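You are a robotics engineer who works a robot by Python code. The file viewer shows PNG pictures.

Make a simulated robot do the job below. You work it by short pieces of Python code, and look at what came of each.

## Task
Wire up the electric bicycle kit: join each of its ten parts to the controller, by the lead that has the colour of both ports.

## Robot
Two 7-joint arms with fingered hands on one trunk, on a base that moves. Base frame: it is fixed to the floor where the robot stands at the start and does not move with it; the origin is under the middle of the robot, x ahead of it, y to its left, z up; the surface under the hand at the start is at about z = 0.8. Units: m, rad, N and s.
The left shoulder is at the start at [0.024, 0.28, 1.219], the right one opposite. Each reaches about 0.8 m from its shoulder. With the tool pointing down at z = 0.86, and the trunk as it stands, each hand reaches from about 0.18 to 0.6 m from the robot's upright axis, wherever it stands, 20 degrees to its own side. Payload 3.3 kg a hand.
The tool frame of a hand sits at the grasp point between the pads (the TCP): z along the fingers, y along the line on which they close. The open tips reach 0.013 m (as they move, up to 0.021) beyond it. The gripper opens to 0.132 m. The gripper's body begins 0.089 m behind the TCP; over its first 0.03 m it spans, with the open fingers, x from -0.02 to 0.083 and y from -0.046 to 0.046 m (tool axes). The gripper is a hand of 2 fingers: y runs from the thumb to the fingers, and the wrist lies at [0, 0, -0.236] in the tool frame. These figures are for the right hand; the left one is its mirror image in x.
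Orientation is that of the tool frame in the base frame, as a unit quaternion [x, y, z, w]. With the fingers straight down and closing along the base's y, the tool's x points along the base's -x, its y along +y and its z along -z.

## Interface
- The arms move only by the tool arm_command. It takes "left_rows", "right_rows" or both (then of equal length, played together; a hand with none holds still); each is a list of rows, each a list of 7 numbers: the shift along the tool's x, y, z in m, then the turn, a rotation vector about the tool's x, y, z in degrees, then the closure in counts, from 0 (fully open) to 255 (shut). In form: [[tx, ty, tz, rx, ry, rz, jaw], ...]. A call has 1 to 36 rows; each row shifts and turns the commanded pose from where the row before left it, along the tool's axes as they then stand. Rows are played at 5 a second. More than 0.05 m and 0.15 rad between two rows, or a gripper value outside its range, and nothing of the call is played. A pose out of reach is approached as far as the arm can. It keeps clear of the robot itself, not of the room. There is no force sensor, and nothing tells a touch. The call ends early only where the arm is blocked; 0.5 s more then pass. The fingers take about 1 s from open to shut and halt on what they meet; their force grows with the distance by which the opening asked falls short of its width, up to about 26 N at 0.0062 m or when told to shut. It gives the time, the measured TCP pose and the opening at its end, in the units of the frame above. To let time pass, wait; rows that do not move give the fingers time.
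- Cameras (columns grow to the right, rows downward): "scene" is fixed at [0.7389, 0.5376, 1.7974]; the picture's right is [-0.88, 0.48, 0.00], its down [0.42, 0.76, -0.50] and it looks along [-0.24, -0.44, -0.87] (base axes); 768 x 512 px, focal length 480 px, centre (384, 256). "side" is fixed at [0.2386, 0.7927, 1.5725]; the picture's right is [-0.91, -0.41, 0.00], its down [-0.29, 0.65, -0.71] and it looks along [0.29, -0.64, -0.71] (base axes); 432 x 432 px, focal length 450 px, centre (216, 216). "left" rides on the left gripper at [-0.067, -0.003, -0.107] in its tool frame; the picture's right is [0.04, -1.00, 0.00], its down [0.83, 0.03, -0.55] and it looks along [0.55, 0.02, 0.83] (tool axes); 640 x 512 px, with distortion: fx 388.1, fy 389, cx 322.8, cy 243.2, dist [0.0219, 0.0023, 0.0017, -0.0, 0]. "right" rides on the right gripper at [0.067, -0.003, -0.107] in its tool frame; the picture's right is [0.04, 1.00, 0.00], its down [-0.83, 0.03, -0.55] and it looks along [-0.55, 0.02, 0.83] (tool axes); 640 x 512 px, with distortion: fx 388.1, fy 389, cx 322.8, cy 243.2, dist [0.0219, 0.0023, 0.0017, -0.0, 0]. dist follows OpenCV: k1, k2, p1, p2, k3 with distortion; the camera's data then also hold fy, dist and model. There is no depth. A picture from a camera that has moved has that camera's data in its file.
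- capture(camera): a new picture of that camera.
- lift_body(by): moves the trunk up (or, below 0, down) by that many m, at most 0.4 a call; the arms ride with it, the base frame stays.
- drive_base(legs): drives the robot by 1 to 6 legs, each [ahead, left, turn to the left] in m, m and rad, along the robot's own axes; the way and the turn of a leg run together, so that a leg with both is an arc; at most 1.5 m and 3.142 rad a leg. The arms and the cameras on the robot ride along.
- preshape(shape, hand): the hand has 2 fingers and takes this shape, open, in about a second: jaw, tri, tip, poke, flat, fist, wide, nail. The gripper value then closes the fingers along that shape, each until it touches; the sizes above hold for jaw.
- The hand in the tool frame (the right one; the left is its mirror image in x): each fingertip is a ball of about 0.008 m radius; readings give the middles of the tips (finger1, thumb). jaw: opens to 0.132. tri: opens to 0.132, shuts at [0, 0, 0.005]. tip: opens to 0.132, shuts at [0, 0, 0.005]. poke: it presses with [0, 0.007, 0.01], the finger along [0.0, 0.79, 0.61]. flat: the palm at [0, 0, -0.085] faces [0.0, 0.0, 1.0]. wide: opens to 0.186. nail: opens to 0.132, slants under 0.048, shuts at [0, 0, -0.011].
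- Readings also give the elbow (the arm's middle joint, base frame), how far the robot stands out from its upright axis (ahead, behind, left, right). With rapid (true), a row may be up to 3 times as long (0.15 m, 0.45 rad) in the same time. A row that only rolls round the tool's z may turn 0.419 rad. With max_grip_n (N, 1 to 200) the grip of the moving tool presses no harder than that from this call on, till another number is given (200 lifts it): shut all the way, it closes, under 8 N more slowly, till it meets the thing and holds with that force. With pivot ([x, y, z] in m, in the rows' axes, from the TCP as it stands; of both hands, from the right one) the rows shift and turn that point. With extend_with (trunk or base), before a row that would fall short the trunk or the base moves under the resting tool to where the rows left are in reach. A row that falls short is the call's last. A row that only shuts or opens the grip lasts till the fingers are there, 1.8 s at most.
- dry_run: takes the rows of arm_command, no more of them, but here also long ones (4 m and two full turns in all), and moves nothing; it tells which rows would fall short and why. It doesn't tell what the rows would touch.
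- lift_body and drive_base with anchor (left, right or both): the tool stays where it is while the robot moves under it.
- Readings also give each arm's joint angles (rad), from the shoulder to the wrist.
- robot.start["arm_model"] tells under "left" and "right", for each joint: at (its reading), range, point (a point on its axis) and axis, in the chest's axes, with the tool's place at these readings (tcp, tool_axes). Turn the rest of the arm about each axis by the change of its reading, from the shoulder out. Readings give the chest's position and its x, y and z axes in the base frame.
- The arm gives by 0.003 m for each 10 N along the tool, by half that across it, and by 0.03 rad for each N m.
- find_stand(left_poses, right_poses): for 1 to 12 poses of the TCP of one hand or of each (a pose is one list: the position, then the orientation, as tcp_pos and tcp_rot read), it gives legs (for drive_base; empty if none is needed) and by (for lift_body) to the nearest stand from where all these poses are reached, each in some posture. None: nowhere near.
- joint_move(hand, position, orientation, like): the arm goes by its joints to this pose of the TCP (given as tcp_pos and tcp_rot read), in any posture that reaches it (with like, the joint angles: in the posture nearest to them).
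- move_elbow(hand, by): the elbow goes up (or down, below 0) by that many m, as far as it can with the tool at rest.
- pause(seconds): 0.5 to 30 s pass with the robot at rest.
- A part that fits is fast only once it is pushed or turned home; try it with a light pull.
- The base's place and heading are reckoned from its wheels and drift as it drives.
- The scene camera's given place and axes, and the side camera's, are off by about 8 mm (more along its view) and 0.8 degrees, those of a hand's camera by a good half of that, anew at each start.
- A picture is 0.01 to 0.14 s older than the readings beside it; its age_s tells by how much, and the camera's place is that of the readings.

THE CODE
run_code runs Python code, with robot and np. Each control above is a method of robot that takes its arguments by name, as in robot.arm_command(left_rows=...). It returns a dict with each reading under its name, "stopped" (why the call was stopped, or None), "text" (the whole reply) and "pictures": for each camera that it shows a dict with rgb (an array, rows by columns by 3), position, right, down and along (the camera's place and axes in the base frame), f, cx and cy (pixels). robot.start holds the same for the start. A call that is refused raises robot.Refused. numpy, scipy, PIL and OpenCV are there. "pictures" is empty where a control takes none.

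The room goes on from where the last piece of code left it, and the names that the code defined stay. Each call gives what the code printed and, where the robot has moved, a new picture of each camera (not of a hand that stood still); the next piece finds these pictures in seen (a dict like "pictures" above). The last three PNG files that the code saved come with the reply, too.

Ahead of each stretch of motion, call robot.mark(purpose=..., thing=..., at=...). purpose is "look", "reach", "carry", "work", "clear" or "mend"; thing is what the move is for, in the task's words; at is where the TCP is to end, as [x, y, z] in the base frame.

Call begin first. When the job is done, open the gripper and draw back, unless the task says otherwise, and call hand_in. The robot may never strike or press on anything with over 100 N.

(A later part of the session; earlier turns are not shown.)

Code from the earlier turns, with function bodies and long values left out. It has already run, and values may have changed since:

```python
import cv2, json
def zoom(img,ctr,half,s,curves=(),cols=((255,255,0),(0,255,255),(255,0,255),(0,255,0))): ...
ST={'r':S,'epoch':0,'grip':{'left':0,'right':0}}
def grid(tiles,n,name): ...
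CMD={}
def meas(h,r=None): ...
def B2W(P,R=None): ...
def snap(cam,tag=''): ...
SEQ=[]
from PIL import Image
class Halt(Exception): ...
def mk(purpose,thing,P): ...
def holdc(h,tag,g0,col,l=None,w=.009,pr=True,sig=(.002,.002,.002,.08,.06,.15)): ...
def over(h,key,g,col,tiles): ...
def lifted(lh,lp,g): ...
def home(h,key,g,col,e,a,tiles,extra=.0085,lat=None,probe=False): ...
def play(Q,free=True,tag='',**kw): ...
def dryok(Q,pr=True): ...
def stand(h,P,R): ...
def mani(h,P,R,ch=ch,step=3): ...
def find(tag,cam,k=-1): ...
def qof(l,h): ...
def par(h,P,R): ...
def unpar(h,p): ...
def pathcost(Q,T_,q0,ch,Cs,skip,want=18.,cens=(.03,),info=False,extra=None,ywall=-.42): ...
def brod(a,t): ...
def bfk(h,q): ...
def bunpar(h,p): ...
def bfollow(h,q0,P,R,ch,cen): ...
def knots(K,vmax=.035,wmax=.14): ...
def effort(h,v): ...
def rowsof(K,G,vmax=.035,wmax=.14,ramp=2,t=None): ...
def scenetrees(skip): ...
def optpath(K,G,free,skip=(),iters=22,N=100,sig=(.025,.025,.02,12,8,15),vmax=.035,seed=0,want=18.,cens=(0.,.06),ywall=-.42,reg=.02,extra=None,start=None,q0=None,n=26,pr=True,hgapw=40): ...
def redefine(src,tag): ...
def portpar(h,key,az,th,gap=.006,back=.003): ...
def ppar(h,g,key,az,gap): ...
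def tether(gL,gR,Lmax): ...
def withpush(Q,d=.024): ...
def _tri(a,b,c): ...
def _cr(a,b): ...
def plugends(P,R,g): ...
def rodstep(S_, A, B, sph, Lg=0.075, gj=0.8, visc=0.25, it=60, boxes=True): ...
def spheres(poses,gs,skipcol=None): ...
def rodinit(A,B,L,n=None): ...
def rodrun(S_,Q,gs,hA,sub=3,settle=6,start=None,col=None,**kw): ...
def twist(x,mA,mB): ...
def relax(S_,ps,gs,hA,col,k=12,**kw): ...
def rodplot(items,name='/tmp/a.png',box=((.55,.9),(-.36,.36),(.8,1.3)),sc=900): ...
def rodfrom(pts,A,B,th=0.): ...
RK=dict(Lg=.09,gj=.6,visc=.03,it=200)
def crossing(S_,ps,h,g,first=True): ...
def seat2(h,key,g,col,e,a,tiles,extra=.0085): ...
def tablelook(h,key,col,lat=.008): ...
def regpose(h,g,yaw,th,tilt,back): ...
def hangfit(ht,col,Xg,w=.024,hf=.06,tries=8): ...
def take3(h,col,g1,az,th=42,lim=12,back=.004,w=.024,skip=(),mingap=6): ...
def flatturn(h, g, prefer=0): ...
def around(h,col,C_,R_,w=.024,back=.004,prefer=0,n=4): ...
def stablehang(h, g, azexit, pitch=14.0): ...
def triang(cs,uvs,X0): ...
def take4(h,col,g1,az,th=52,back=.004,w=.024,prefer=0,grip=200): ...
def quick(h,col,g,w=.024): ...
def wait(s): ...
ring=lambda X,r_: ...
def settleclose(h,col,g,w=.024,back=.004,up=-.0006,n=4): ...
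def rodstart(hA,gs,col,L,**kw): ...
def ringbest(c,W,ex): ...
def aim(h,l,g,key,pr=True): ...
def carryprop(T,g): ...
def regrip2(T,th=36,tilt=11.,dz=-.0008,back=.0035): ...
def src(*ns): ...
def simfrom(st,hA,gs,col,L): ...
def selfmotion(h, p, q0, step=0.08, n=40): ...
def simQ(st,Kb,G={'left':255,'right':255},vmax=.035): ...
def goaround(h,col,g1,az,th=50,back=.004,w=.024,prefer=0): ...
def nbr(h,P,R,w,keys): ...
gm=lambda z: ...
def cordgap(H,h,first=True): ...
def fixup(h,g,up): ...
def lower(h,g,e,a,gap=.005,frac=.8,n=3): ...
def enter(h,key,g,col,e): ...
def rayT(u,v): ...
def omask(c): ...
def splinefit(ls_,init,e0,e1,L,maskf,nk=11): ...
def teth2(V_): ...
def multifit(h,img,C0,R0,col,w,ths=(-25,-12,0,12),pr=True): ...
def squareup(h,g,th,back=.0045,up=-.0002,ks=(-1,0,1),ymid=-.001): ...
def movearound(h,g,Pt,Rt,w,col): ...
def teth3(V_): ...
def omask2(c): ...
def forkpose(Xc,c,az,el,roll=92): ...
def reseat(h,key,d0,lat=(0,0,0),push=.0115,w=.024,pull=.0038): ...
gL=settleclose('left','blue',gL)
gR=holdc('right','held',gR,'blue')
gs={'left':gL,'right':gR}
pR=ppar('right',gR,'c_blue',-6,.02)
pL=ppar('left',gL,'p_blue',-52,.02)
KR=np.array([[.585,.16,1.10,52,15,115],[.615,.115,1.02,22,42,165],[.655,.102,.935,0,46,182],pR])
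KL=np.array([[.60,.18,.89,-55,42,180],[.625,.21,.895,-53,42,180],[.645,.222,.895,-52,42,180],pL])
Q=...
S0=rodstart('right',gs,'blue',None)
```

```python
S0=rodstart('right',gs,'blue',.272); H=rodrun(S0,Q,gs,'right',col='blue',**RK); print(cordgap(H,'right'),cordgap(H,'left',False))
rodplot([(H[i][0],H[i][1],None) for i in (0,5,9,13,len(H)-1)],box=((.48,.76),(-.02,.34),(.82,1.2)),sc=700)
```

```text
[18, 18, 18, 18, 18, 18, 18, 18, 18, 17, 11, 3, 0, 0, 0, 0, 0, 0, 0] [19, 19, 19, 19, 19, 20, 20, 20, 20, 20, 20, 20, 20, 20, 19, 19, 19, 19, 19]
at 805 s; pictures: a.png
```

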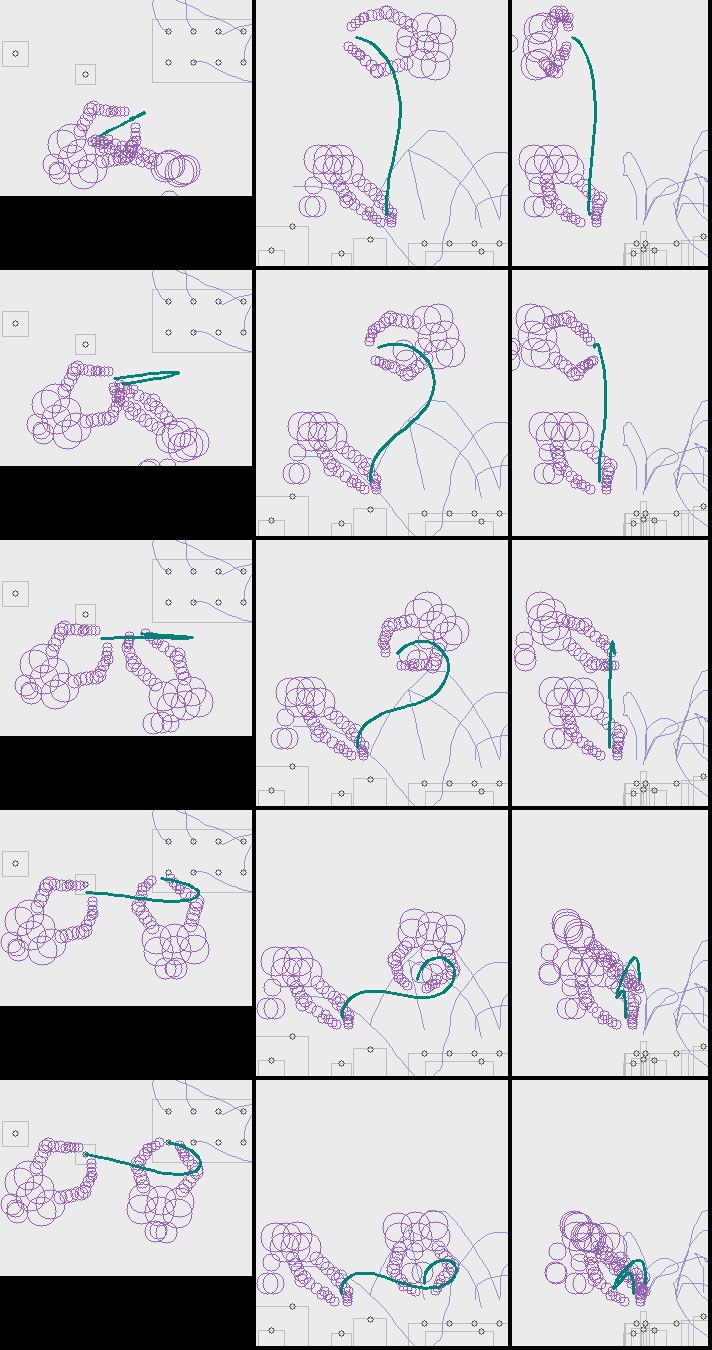

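```python
KL=np.array([[.615,.18,.895,-55,42,180],[.65,.215,.905,-53,42,180],[.655,.224,.90,-52,43,180],pL])
cands=[np.array([[.575,.165,1.11,45,12,120],[.59,.125,1.035,15,50,190],[.635,.105,.955,0,54,198],pR]),
       np.array([[.575,.17,1.11,40,15,110],[.585,.13,1.03,8,52,175],[.625,.105,.95,-4,56,195],pR]),
       np.array([[.58,.16,1.12,48,15,135],[.595,.115,1.05,22,56,205],[.64,.10,.96,5,56,205],pR])]
res=[]
for KR in cands:
    Q,Kb=optpath({'left':KL,'right':KR},{'left':255.,'right':255.},{'right':[(0,(.008,.008,.008,4,4,6)),(1,(.006,.008,.008,4,3,4)),(2,(.005,.005,.008,3,3,3))]},iters=6,vmax=.03,extra=tether(gL,gR,.245),reg=.1)
    H=rodrun(S0,Q,gs,'right',col='blue',**RK); print(cordgap(H,'right'),min(cordgap(H,'left',False)),len(Q['left'])); res.append((Q,Kb,H))
rodplot([(H[i][0],H[i][1],None) for Q,Kb,H in res for i in (len(H)*6//10,len(H)-1)],box=((.48,.76),(-.02,.34),(.82,1.12)),sc=700)
```

```text
left end q [1.18, 0.73, -1.46, 1.72, -0.63, -0.15, -0.29] elbow [0.37, 0.54, 1.13] min y 0.529 margin 0.63
   clearance 36.0 (mid 48.4) body 0.152
right end q [0.93, -0.07, -1.5, 1.51, 0.46, -1.8, -0.4] elbow [0.48, -0.14, 1.04] min y -0.245 margin 0.10
   clearance 9.6 (mid 33.0) body 0.032
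   gap 61 {'leftlen': 0.5, 'rightlen': 3.0, 'rightlim': 5.6, 't': 2.1}
cost 1099.3 -> 18.0 5 s
left [[0.615, 0.18, 0.895, -55.0, 42.0, 180.0], [0.65, 0.215, 0.905, -53.0, 42.0, 180.0], [0.655, 0.224, 0.9, -52.0, 43.0, 180.0], [0.65, 0.221, 0.886, -53.0, 43.0, 179.0]]
right [[0.582, 0.173, 1.11, 44.0, 14.0, 127.0], [0.604, 0.125, 1.011, 28.0, 37.0, 185.0], [0.629, 0.096, 0.943, 10.0, 55.0, 197.0], [0.665, 0.099, 0.901, -8.0, 44.0, 183.0]]
[18, 18, 18, 18, 18, 18, 17, 17, 17, 16, 15, 16, 17, 18, 18, 19, 19, 19, 19, 19, 19, 19, 19, 19, 19, 19] 18 24
left end q [1.18, 0.73, -1.46, 1.72, -0.63, -0.15, -0.29] elbow [0.37, 0.54, 1.13] min y 0.529 margin 0.63
   clearance 36.0 (mid 48.4) body 0.152
right end q [0.92, -0.06, -1.45, 1.52, 0.32, -1.8, -0.3] elbow [0.48, -0.14, 1.04] min y -0.244 margin 0.07
   clearance 9.6 (mid 38.9) body 0.030
   gap 61 {'leftlen': 0.5, 'rightlen': 3.0, 'rightlim': 7.8, 't': 2.0}
cost 1168.8 -> 21.9 4 s
left [[0.615, 0.18, 0.895, -55.0, 42.0, 180.0], [0.65, 0.215, 0.905, -53.0, 42.0, 180.0], [0.655, 0.224, 0.9, -52.0, 43.0, 180.0], [0.65, 0.221, 0.886, -53.0, 43.0, 179.0]]
right [[0.588, 0.176, 1.112, 40.0, 16.0, 116.0], [0.598, 0.131, 1.007, 26.0, 36.0, 173.0], [0.62, 0.096, 0.932, 6.0, 57.0, 195.0], [0.665, 0.099, 0.901, -8.0, 44.0, 183.0]]
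[18, 18, 18, 18, 18, 18, 18, 18, 18, 18, 17, 17, 18, 18, 19, 19, 19, 19, 19, 19, 19, 19, 19, 19, 19] 18 23
left end q [1.18, 0.73, -1.46, 1.72, -0.63, -0.15, -0.29] elbow [0.37, 0.54, 1.13] min y 0.529 margin 0.62
   clearance 36.0 (mid 48.1) body 0.151
right end q [1.62, -0.4, -2.05, 1.26, -1.47, -0.55, 2.04] elbow [0.5, -0.05, 1.21] min y -0.249 margin -0.32
   clearance 9.6 (mid 22.7) body 0.035
   gap 61 {'leftlen': 0.5, 'rightlen': 3.4, 'rightlim': 36.4, 't': 2.7}
cost 104.2 -> 49.1 3 s
left [[0.615, 0.18, 0.895, -55.0, 42.0, 180.0], [0.65, 0.215, 0.905, -53.0, 42.0, 180.0], [0.655, 0.224, 0.9, -52.0, 43.0, 180.0], [0.65, 0.221, 0.886, -53.0, 43.0, 179.0]]
right [[0.601, 0.172, 1.116, 49.0, 16.0, 135.0], [0.599, 0.115, 1.046, 27.0, 55.0, 206.0], [0.641, 0.093, 0.962, 25.0, 61.0, 204.0], [0.665, 0.099, 0.901, -8.0, 44.0, 183.0]]
[18, 18, 18, 18, 18, 17, 13, 10, 9, 9, 9, 10, 11, 15, 18, 18, 19, 19, 19, 19, 19, 19, 19, 19, 19, 19, 19, 19, 19, 19, 19] 18 29
at 805 s; pictures: a.png
```

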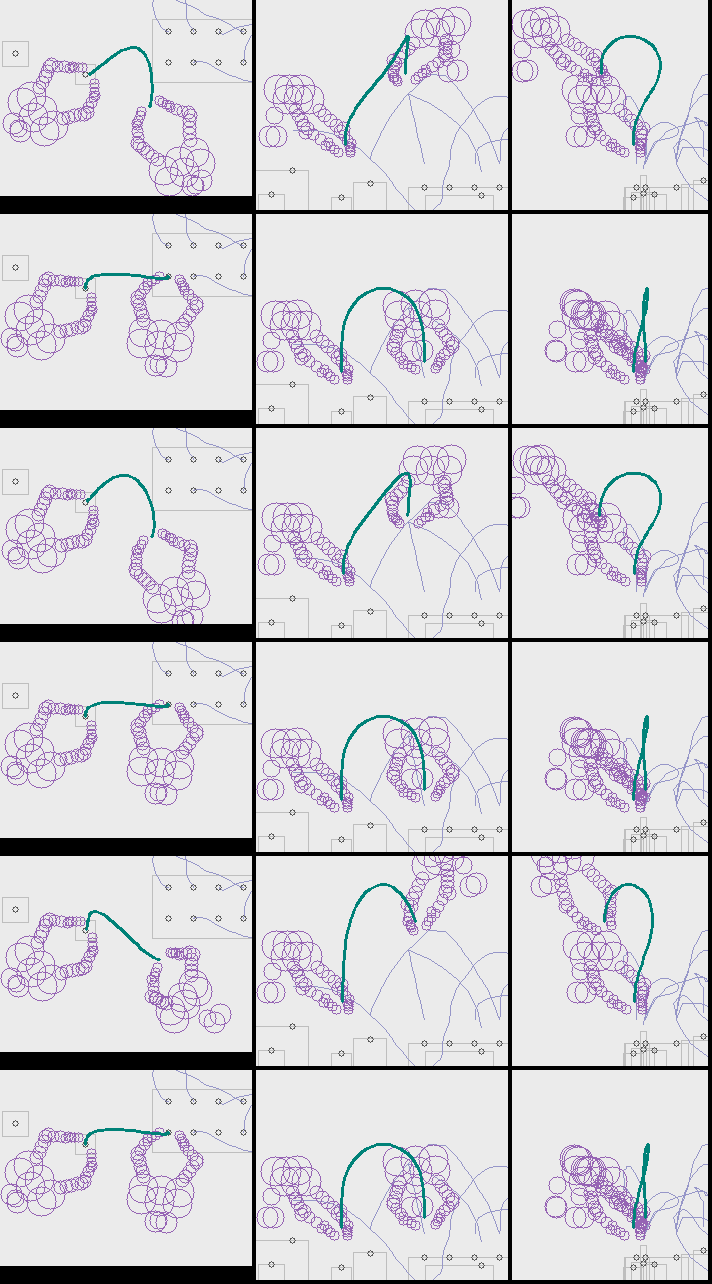

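```python
KR=np.array([[.583,.175,1.108,45,13,122],[.598,.13,1.008,25,35,172],[.622,.10,.935,5,46,186],pR])
Q,Kb=optpath({'left':KL,'right':KR},{'left':255.,'right':255.},{'right':[(0,(.005,.008,.008,3,3,4)),(1,(.003,.006,.008,3,2,3)),(2,(.003,.004,.005,2,2,2))]},iters=8,vmax=.03,extra=tether(gL,gR,.245),reg=.15)
Hs=[]
for kw in ({},dict(gj=.15),dict(gj=1.,visc=.1),dict(Lg=.07,visc=.15)):
    H=rodrun(S0,Q,gs,'right',col='blue',**{**RK,**kw}); print(cordgap(H,'right'),min(cordgap(H,'left',False))); Hs.append(H)
print(len(Q['left']),dryok(withpush(Q,.036)))
rodplot([(Hs[0][i][0],Hs[0][i][1],None) for i in (6,9,12,15,len(H)-1)],box=((.48,.76),(-.02,.34),(.82,1.16)),sc=700)
```

```text
left end q [1.18, 0.73, -1.46, 1.72, -0.63, -0.15, -0.29] elbow [0.37, 0.54, 1.13] min y 0.529 margin 0.62
   clearance 36.0 (mid 48.4) body 0.151
right end q [0.9, -0.06, -1.39, 1.53, 0.17, -1.8, -0.21] elbow [0.48, -0.14, 1.04] min y -0.246 margin 0.19
   clearance 9.6 (mid 38.2) body 0.034
   gap 61 {'leftlen': 0.5, 'rightlen': 2.7, 'rightlim': 1.5, 't': 1.8}
cost 9.7 -> 7.5 6 s
left [[0.615, 0.18, 0.895, -55.0, 42.0, 180.0], [0.65, 0.215, 0.905, -53.0, 42.0, 180.0], [0.655, 0.224, 0.9, -52.0, 43.0, 180.0], [0.65, 0.221, 0.886, -53.0, 43.0, 179.0]]
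right [[0.583, 0.177, 1.105, 45.0, 14.0, 121.0], [0.599, 0.132, 1.006, 28.0, 35.0, 172.0], [0.623, 0.1, 0.929, 9.0, 45.0, 186.0], [0.665, 0.099, 0.901, -8.0, 44.0, 183.0]]
[18, 18, 18, 18, 18, 18, 18, 18, 18, 18, 17, 18, 18, 18, 19, 19, 19, 19, 19, 19, 19, 19] 18
[18, 18, 18, 18, 18, 18, 18, 18, 18, 17, 17, 17, 18, 19, 19, 19, 19, 19, 19, 19, 19, 19] 18
[18, 18, 18, 18, 18, 18, 18, 18, 18, 18, 18, 18, 18, 18, 19, 19, 19, 19, 19, 19, 19, 19] 19
[18, 18, 18, 18, 18, 18, 18, 17, 17, 15, 13, 14, 17, 17, 18, 18, 19, 19, 19, 19, 19, 19] 19
20 True
at 808 s; pictures: scene, side, a.png
```

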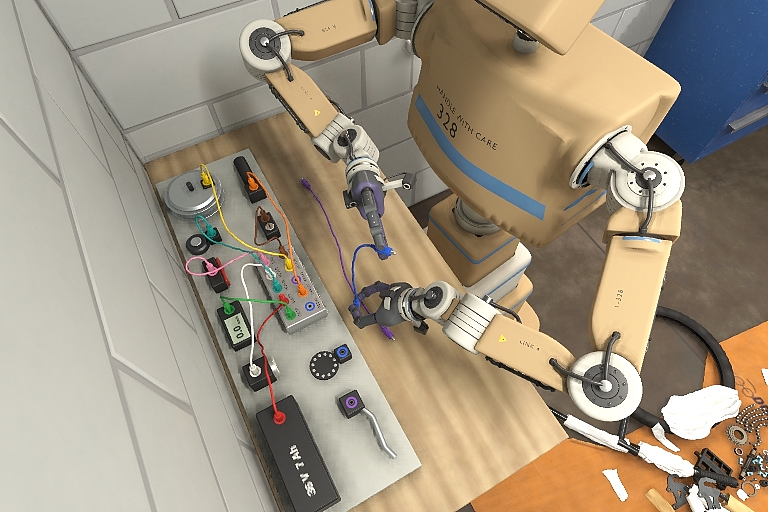

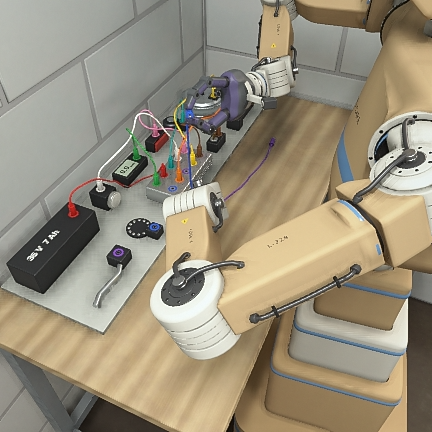

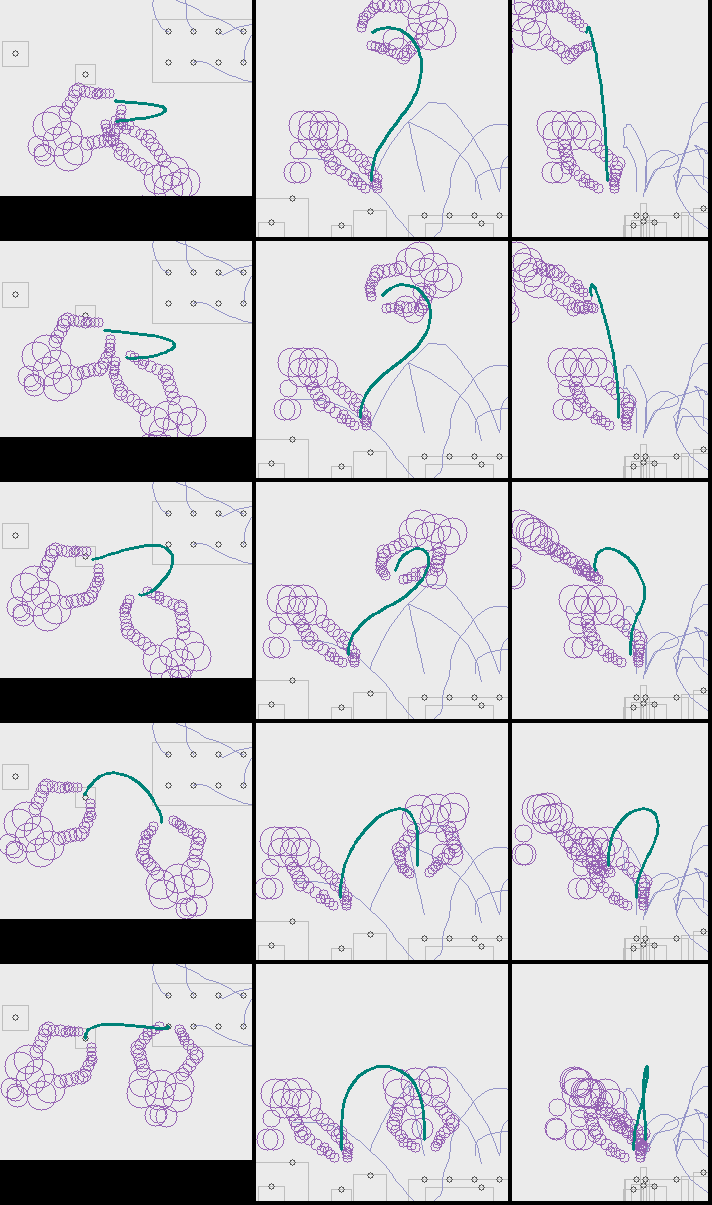

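```python
mk('carry','blue lead',pR[:3]); r=play(Q,free=False,max_grip_n=18)
if r['stopped']: raise Halt(r['stopped'])
tiles=[]; SEQ.clear(); gR,eR,aR,lR=over('right','c_blue',gR,'blue',tiles); gL,eL,aL,lL=over('left','p_blue',gL,'blue',tiles); grid(tiles,2,'/tmp/a.png')
```

```text
left meas-cmd mm [0.2 1.1 0.1] mrad [-0.7 -0.9  1.9] w 0.0119 q [1.22, 0.73, -1.52, 1.74, -0.59, -0.16, -0.26]
right meas-cmd mm [ 0.3 -1.1  2.3] mrad [ 0.9 -3.   0.2] w 0.0119 q [0.89, -0.04, -1.38, 1.56, 0.09, -1.81, -0.15]
over      up -1.2 side 0.9 along 3.6 theta 48.7 yaw 1.6 roll 1.3 (71/113) col 1.00 w 0.0119
tip-port mm [-2.5 -0.8 21.1] tilt deg [-2.3 -0.4] ring 84 [ 0.  -0.  -0.1] marks ['c_purple', 'c_blue']
over      up 0.5 side -0.2 along 1.9 theta 47.8 yaw -1.8 roll 1.9 (73/118) col 1.00 w 0.0119
tip-port mm [-1.4  2.4 21.3] tilt deg [0.4 1.5] ring 111 [-0.7  0.8  0.6] marks ['c_blue', 'p_blue']
at 813 s; pictures: scene, right, left, side, a.png
```

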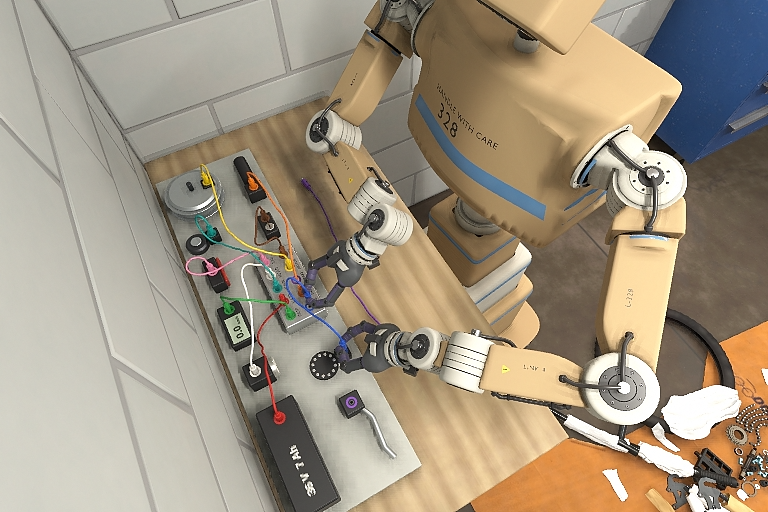

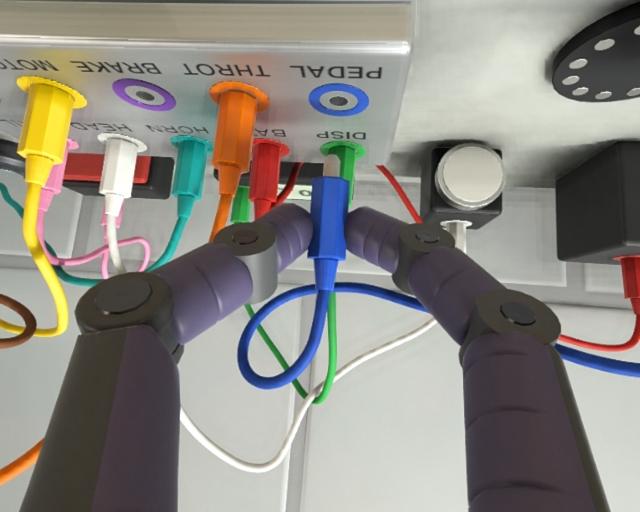

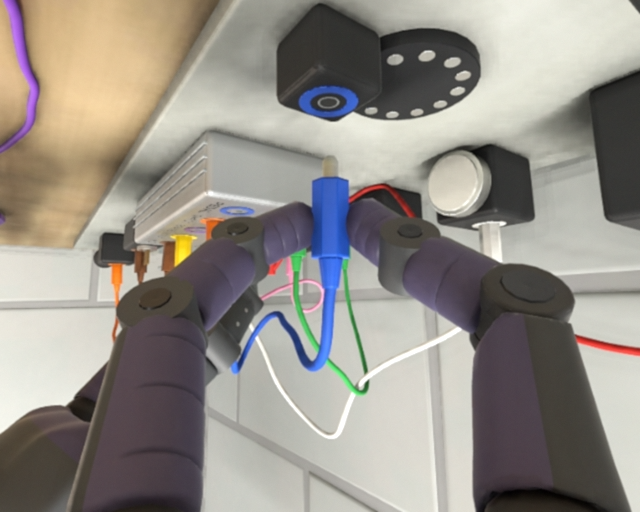

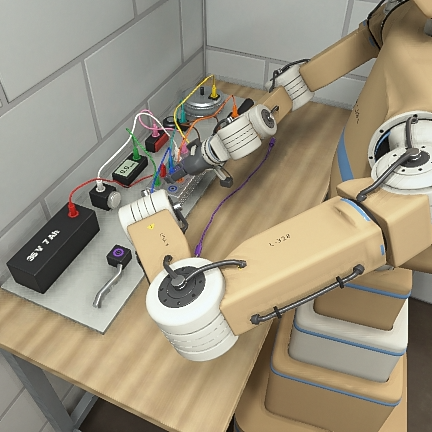

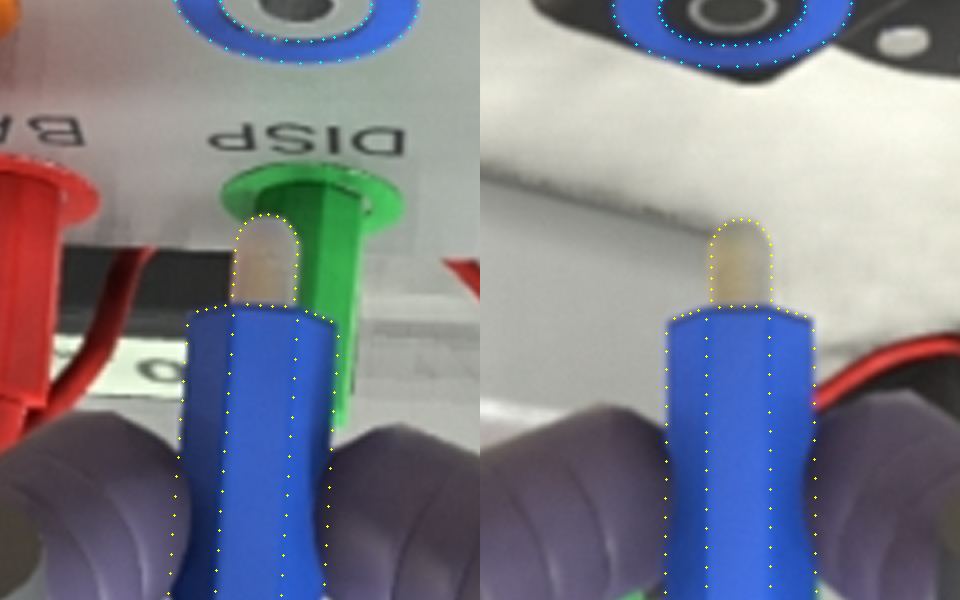

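```python
Q={'right':lower('right',gR,eR,aR),'left':lower('left',gL,eL,aL)}
print(nbr('right',*B2W(Q['right'][-1][0]-[0,0,.015],Q['right'][-1][1]),.0105,['c_orange','c_green']))
mk('carry','blue lead',Q['right'][-1][0]); play(Q,free=False)
tiles=[]; gR,eR,aR,lR=over('right','c_blue',gR,'blue',tiles); gL,eL,aL,lL=over('left','p_blue',gL,'blue',tiles); grid(tiles,2,'/tmp/a.png')
```

```text
(6.0, 'body', 'tknuck')
right meas-cmd mm [-0.3 -0.1  1.4] mrad [-1.2  2.6 -4.1] w 0.0119 q [0.89, -0.04, -1.44, 1.52, 0.1, -1.76, -0.09]
left meas-cmd mm [ 0.4 -0.1  0.5] mrad [ 8.1 -0.5  3.4] w 0.0118 q [1.18, 0.71, -1.52, 1.69, -0.55, -0.14, -0.3]
over      up -1.3 side 1.0 along 3.7 theta 48.8 yaw 1.4 roll 1.3 (80/113) col 1.00 w 0.0119
tip-port mm [-0.3  0.1  4.5] tilt deg [-1.  -0.2] ring 87 [ 0.1 -0.  -0. ] marks ['c_purple', 'c_blue']
over      up 2.0 side -0.3 along 1.3 theta 46.7 yaw -1.5 roll 2.6 (73/116) col 0.99 w 0.0118
tip-port mm [-0.2  0.5  5.1] tilt deg [ 0.3 -0.3] ring 81 [-0.6  0.8  0.4] marks ['p_blue']
at 814 s; pictures: scene, right, left, side, a.png
```

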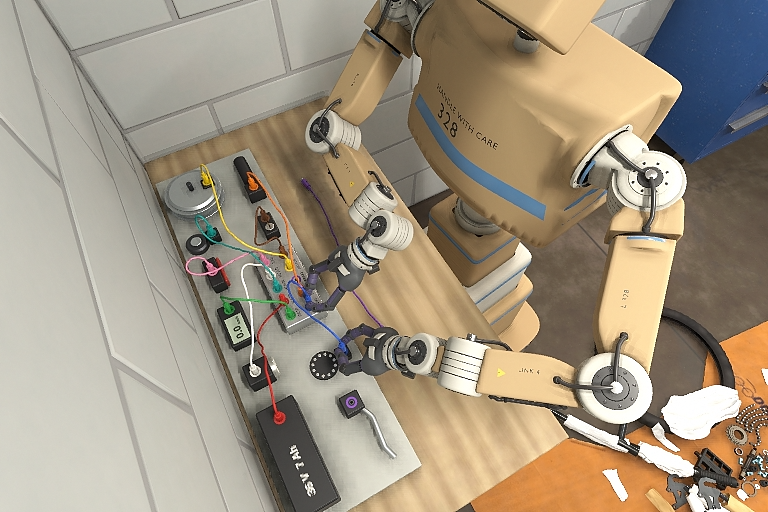

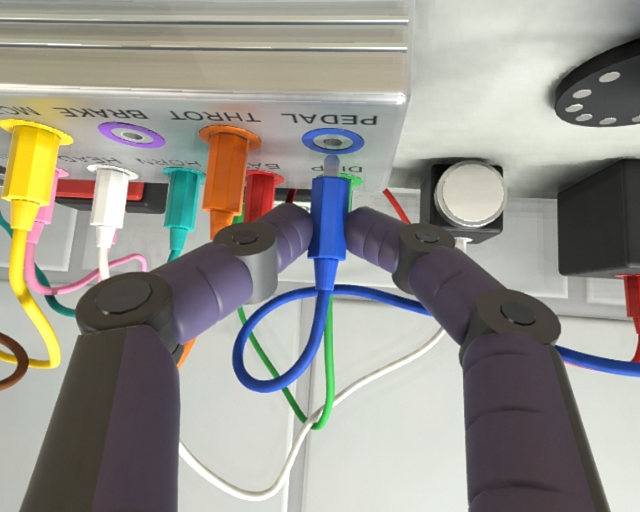

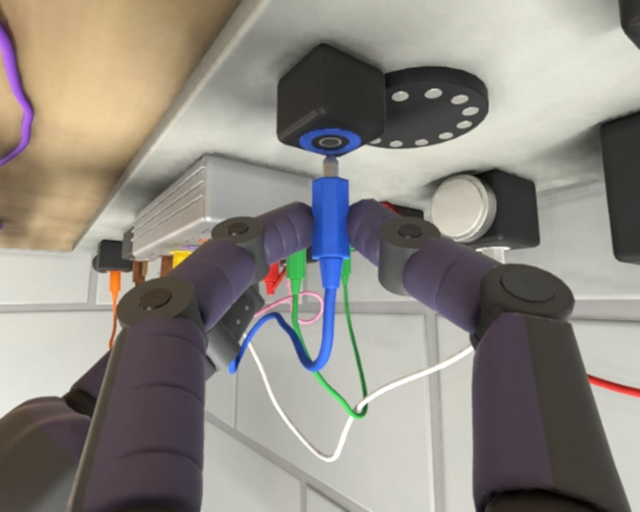

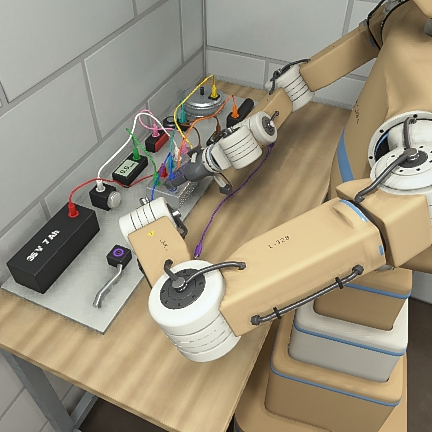

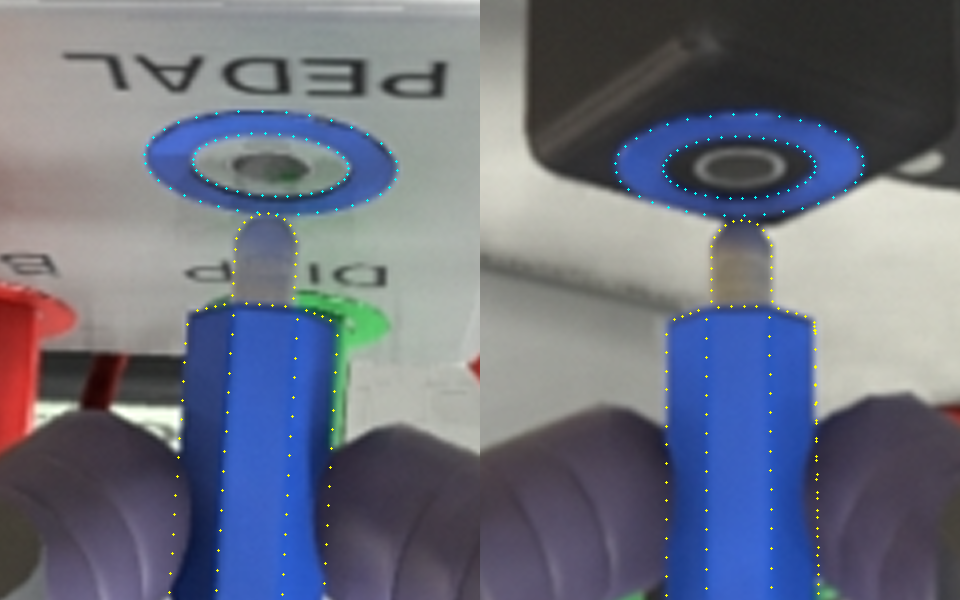

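```python
gR=fixup('right',gR,-.0008); eR,aR=aim('right',lR,gR,'c_blue'); SEQ.clear()
gR,eR,aR=enter('right','c_blue',gR,'blue',eR); Image.fromarray(gR['tile']).save('/tmp/a.png')
```

```text
tip-port mm [-0.8  0.1  4.6] tilt deg [-1.  -0.2] ring 87 [ 0.1 -0.  -0. ] marks ['c_purple', 'c_blue']
right meas-cmd mm [-0.4 -0.3  1.8] mrad [-0.2  2.6 -1.5] w 0.0119 q [0.89, -0.04, -1.46, 1.5, 0.11, -1.74, -0.08]
lag [-0.1 -0.2  0.4]
entering  up -1.3 side 1.0 along 3.3 theta 48.9 yaw 1.4 roll 1.3 (74/112) col 1.00 w 0.0119
tip-port mm [ 0.5  0.  -2.8] tilt deg [-0.9 -0.2] ring 66 [ 1.  -1.  -0.5] marks ['c_purple']
ball line [ 0.4 -1.1 22.6]
at 815 s; pictures: scene, right, side, a.png
```

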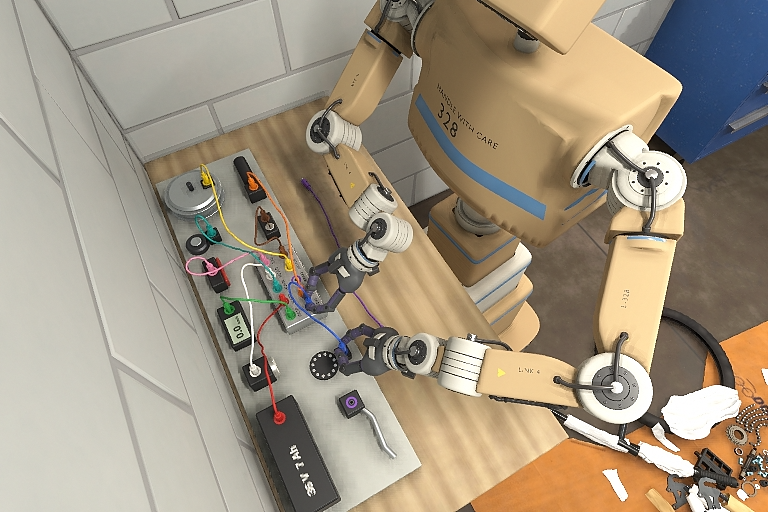

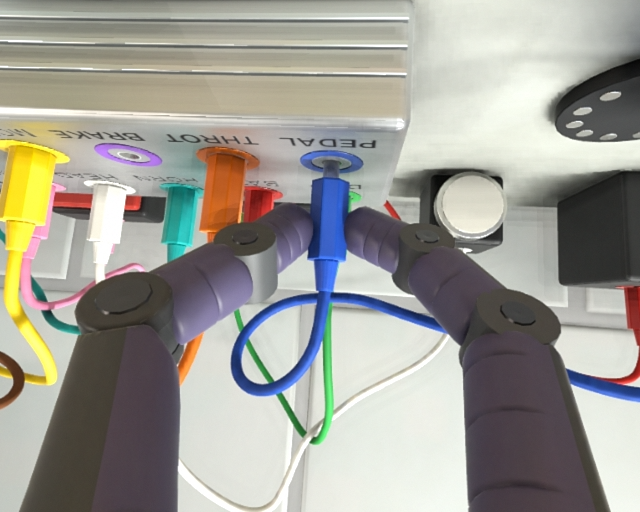

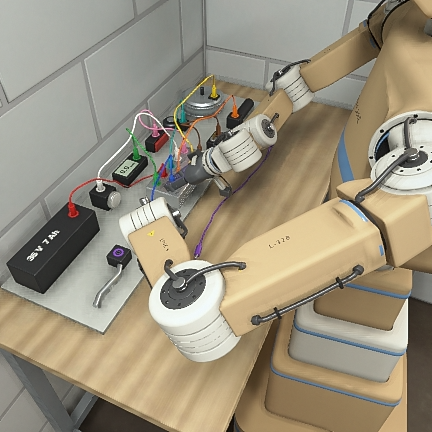

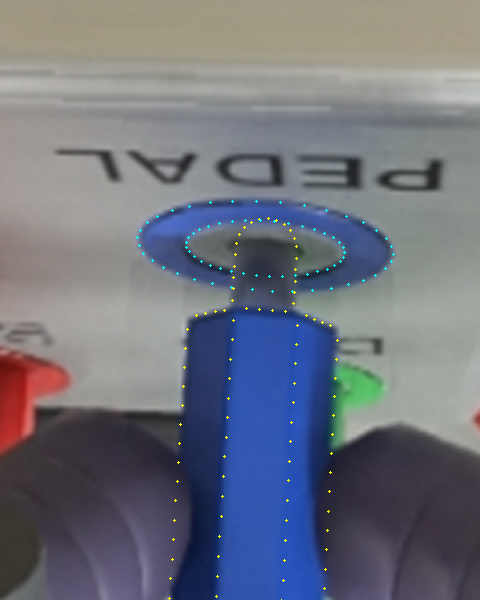

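```python
tiles=[]; gR,eR,aR,ok=home('right','c_blue',gR,'blue',eR,aR,tiles,lat=np.array([.0017,0,0]),probe=True); print(ok); grid([cv2.resize(t,(480,600)) for t in tiles],3,'/tmp/a.png')
```

```text
right meas-cmd mm [ 0.7 -0.1  3. ] mrad [0.8 0.8 1.2] w 0.0119 q [0.89, -0.04, -1.46, 1.49, 0.11, -1.73, -0.07]
probe     up -1.4 side 1.0 along 2.6 theta 52.4 yaw -0.2 roll 1.1 (84/123) col 0.98 w 0.0119
tip-port mm [-0.4  0.1 -4.7] tilt deg [-4.6 -1.3] ring 54 [-0.2 -0.3  0.1] marks ['c_purple']
probe lag [1.  0.2 1.2]
right meas-cmd mm [0.3 2.2 7. ] mrad [ 4.8 -4.  -3.4] w 0.0126 q [0.88, -0.04, -1.48, 1.46, 0.11, -1.7, -0.06]
home      up -1.3 side 0.8 along 1.3 theta 53.1 yaw -0.0 roll 1.4 (65/90) col 0.92 w 0.0126
tip-port mm [ 0.8 -0.8 -8. ] tilt deg [-4.7 -1.1] ring 6 [ 1.6 -0.4 -0.1] marks []
lag [0.7 2.5 5.1] depth by arm -13.1
right meas-cmd mm [-0.3 -1.  -0.7] mrad [-2.8  2.8 -0.5] w 0.0125 q [0.88, -0.04, -1.47, 1.47, 0.1, -1.72, -0.07]
pull [ 0.  -0.6 -2.5]
plug rose 0.74 mm against its ring [[-1.25, -6.75], [-0.25, -4.5]] match 0.96 0.98
True
at 818 s; pictures: scene, right, side, a.png
```

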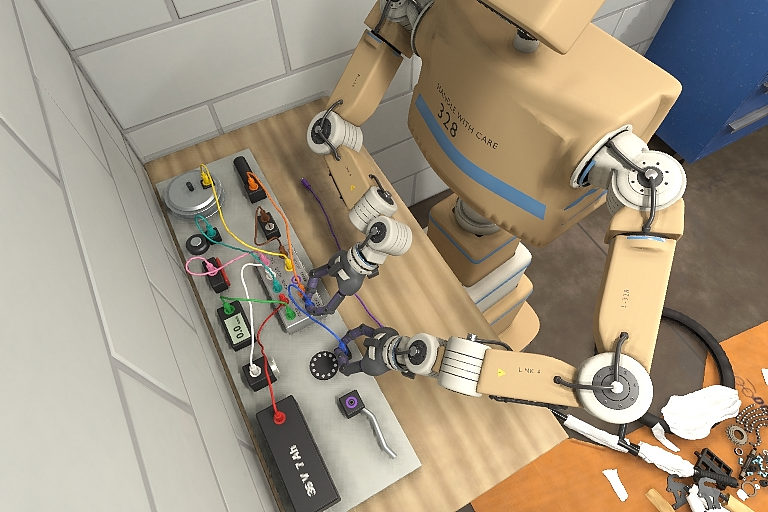

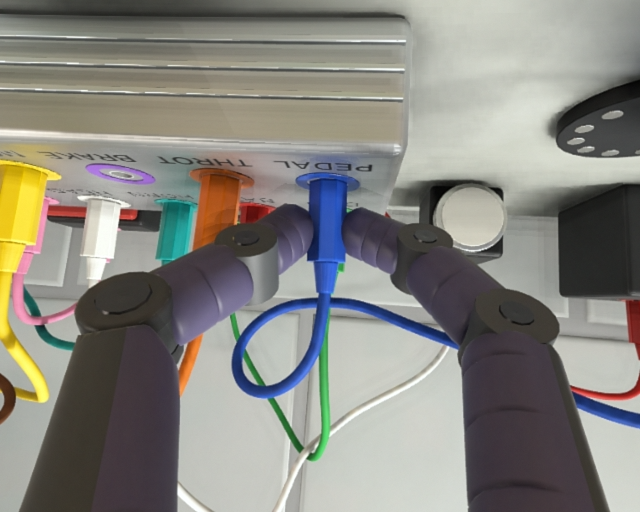

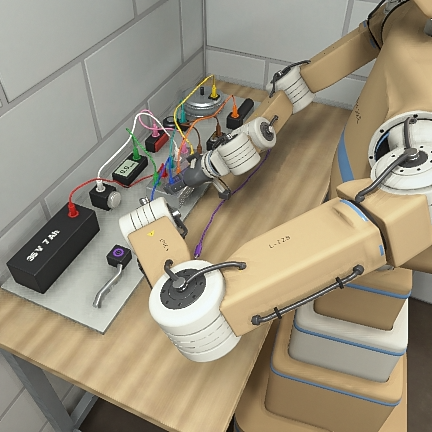

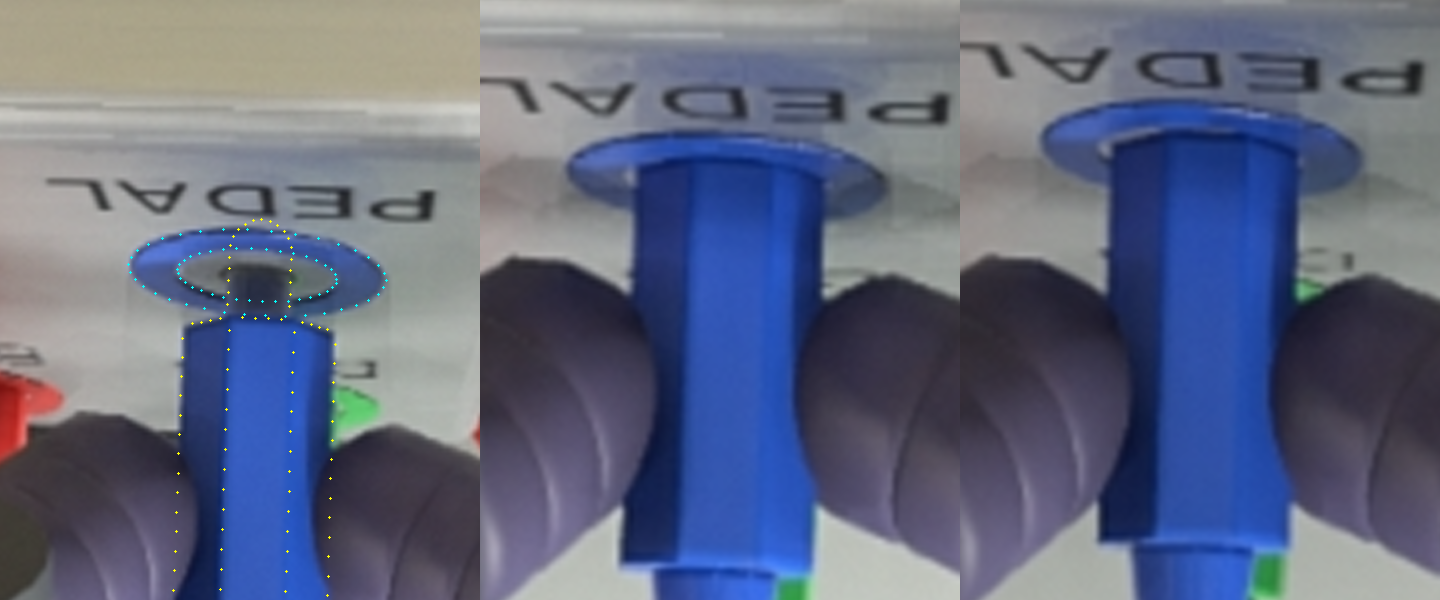

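```python
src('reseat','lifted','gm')
lp=snap('right','pulled2')
Image.fromarray(np.vstack([gm(zoom(i_['c']['rgb'],(327,184),(38,16),12)) for i_ in (ST['home']['lh'],lp)])).save('/tmp/a.png')
```

```text
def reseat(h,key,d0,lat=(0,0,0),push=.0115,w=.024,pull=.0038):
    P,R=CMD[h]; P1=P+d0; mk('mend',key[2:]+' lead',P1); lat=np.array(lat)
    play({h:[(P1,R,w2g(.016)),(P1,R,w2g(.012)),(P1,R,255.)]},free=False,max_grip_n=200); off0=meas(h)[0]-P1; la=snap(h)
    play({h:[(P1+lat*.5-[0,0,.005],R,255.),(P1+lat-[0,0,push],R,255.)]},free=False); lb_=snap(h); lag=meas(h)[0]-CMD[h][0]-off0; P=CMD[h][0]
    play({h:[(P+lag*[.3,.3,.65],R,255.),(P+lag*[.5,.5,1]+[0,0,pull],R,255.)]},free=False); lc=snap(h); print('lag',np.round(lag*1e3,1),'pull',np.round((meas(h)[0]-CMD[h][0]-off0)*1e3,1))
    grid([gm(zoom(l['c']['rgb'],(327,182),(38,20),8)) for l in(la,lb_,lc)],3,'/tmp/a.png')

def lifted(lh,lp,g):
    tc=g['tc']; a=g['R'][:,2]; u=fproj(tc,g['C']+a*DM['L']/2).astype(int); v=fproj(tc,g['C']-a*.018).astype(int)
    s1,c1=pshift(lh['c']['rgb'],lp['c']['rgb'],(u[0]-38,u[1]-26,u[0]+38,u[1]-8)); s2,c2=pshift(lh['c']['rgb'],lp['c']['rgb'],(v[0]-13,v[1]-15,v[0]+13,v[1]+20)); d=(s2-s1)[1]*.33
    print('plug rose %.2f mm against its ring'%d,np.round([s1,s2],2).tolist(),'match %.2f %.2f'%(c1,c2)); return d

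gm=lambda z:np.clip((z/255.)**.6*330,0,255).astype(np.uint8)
at 818 s; pictures: a.png
```

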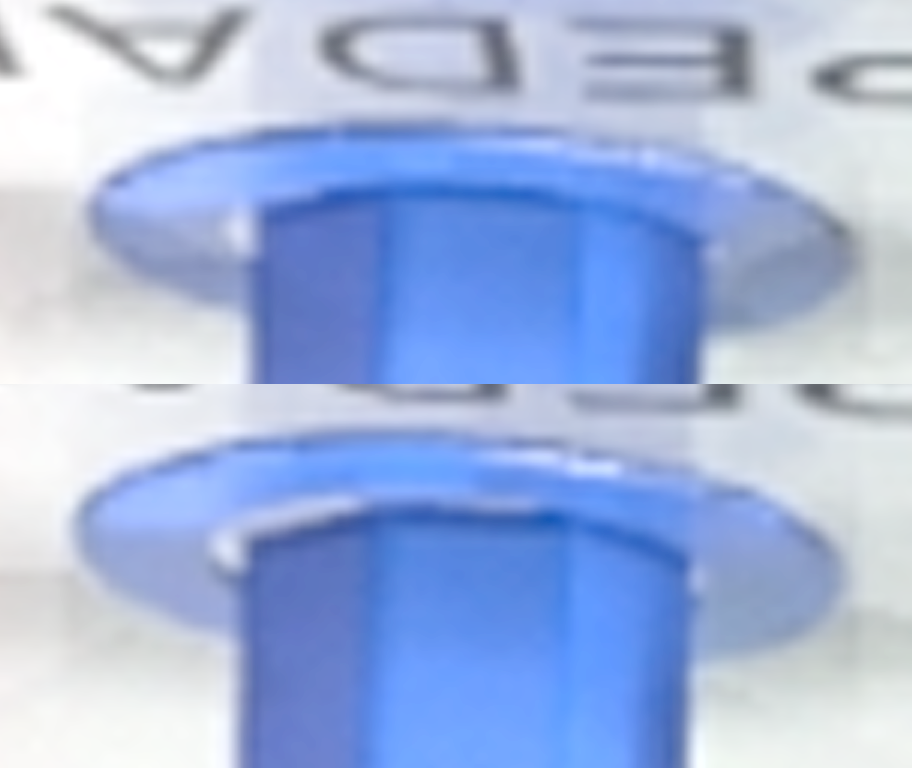

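```python
P,R=CMD['right']; play({'right':[(P-[0,0,.003],R,255.)]},free=False); print(np.round((meas('right')[0]-CMD['right'][0]-ST['home']['off0'])*1e3,1)); ln=snap('right','eased'); lifted(ST['home']['lh'],ln,ST['home']['gi'])
Image.fromarray(np.vstack([gm(zoom(i_['c']['rgb'],(327,184),(38,16),12)) for i_ in (lp,ln)])).save('/tmp/a.png')
```

```text
right meas-cmd mm [-0.2 -0.9  1.8] mrad [-2.1  0.9 -2.2] w 0.0126 q [0.88, -0.04, -1.47, 1.46, 0.11, -1.71, -0.07]
[ 0.1 -0.5  0. ]
plug rose 0.83 mm against its ring [[-1.5, -6.0], [-0.5, -3.5]] match 0.96 0.98
at 818 s; pictures: scene, side, a.png
```

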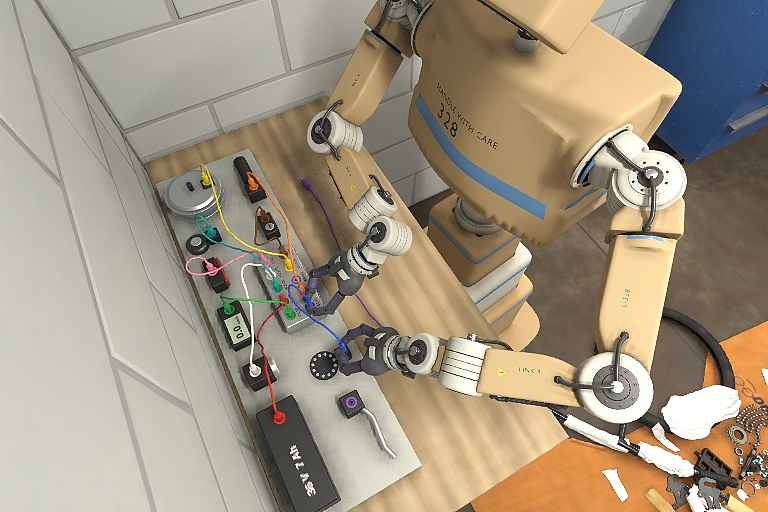

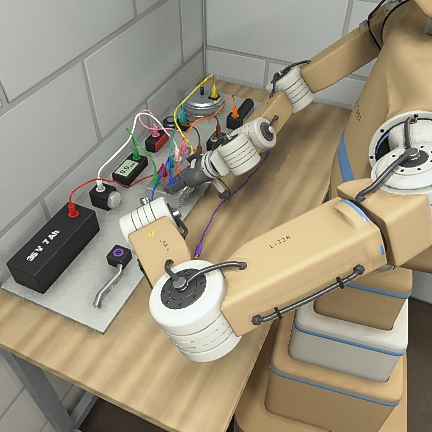

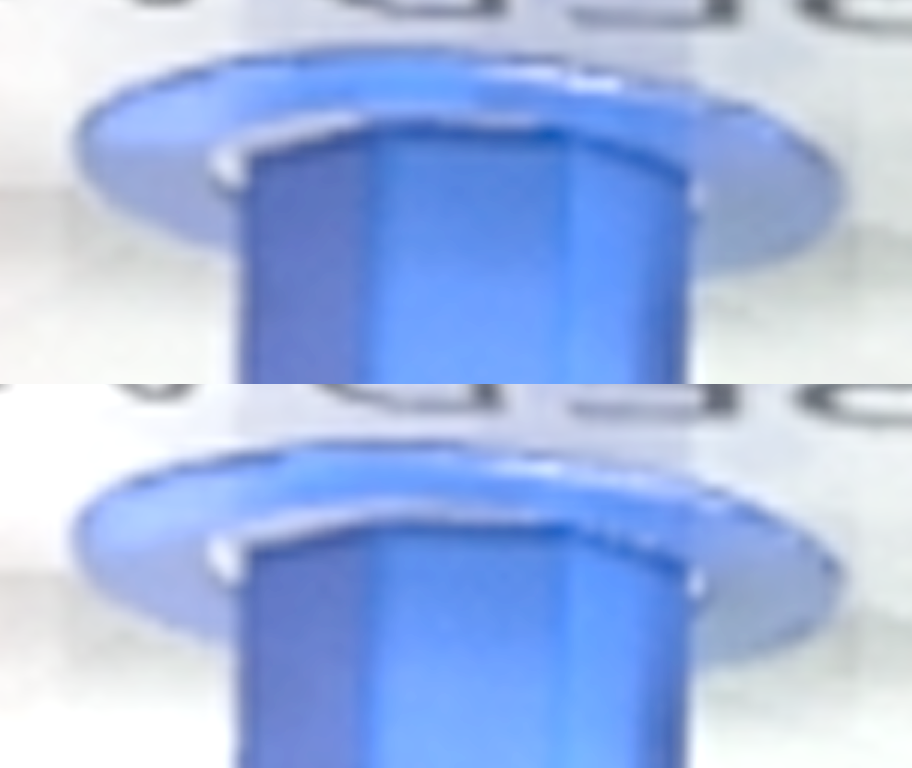

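```python
h='right'; P,R=CMD[h]; off0=meas(h)[0]-P; mk('mend','blue lead',P-[0,0,.001]); lat=np.array([-.0003,-.0012,0])
play({h:[(P+lat*.5-[0,0,.005],R,255.),(P+lat-[0,0,.0112],R,255.)]},free=False); lb_=snap(h,'pressed'); lag=meas(h)[0]-CMD[h][0]-off0; print('lag',np.round(lag*1e3,1)); lifted(ST['home']['lh'],lb_,ST['home']['gi'])
P2=CMD[h][0]; play({h:[(P2+[0,.0005,.005],R,255.),(P+[0,0,.0008],R,255.)]},free=False); lc=snap(h,'pulled'); print('pull',np.round((meas(h)[0]-CMD[h][0]-off0)*1e3,1)); lifted(lb_,lc,ST['home']['gi'])
Image.fromarray(np.vstack([gm(zoom(i_['c']['rgb'],(327,184),(38,16),12)) for i_ in (lb_,lc)])).save('/tmp/a.png')
```

```text
right meas-cmd mm [ 0.5  0.4 11. ] mrad [ 6.5 -5.9 -2.5] w 0.0137 q [0.88, -0.04, -1.48, 1.45, 0.11, -1.7, -0.05]
lag [0.7 1.3 9.2]
plug rose -0.25 mm against its ring [[-2.25, 4.5], [-2.25, 3.75]] match 0.95 0.98
right meas-cmd mm [-0.1 -0.5 -1.7] mrad [-0.2  2.6 -1.5] w 0.0132 q [0.88, -0.04, -1.47, 1.47, 0.1, -1.71, -0.06]
pull [ 0.1  0.4 -3.5]
plug rose 0.58 mm against its ring [[-0.5, -6.25], [-0.75, -4.5]] match 0.97 0.98
at 820 s; pictures: scene, side, a.png
```

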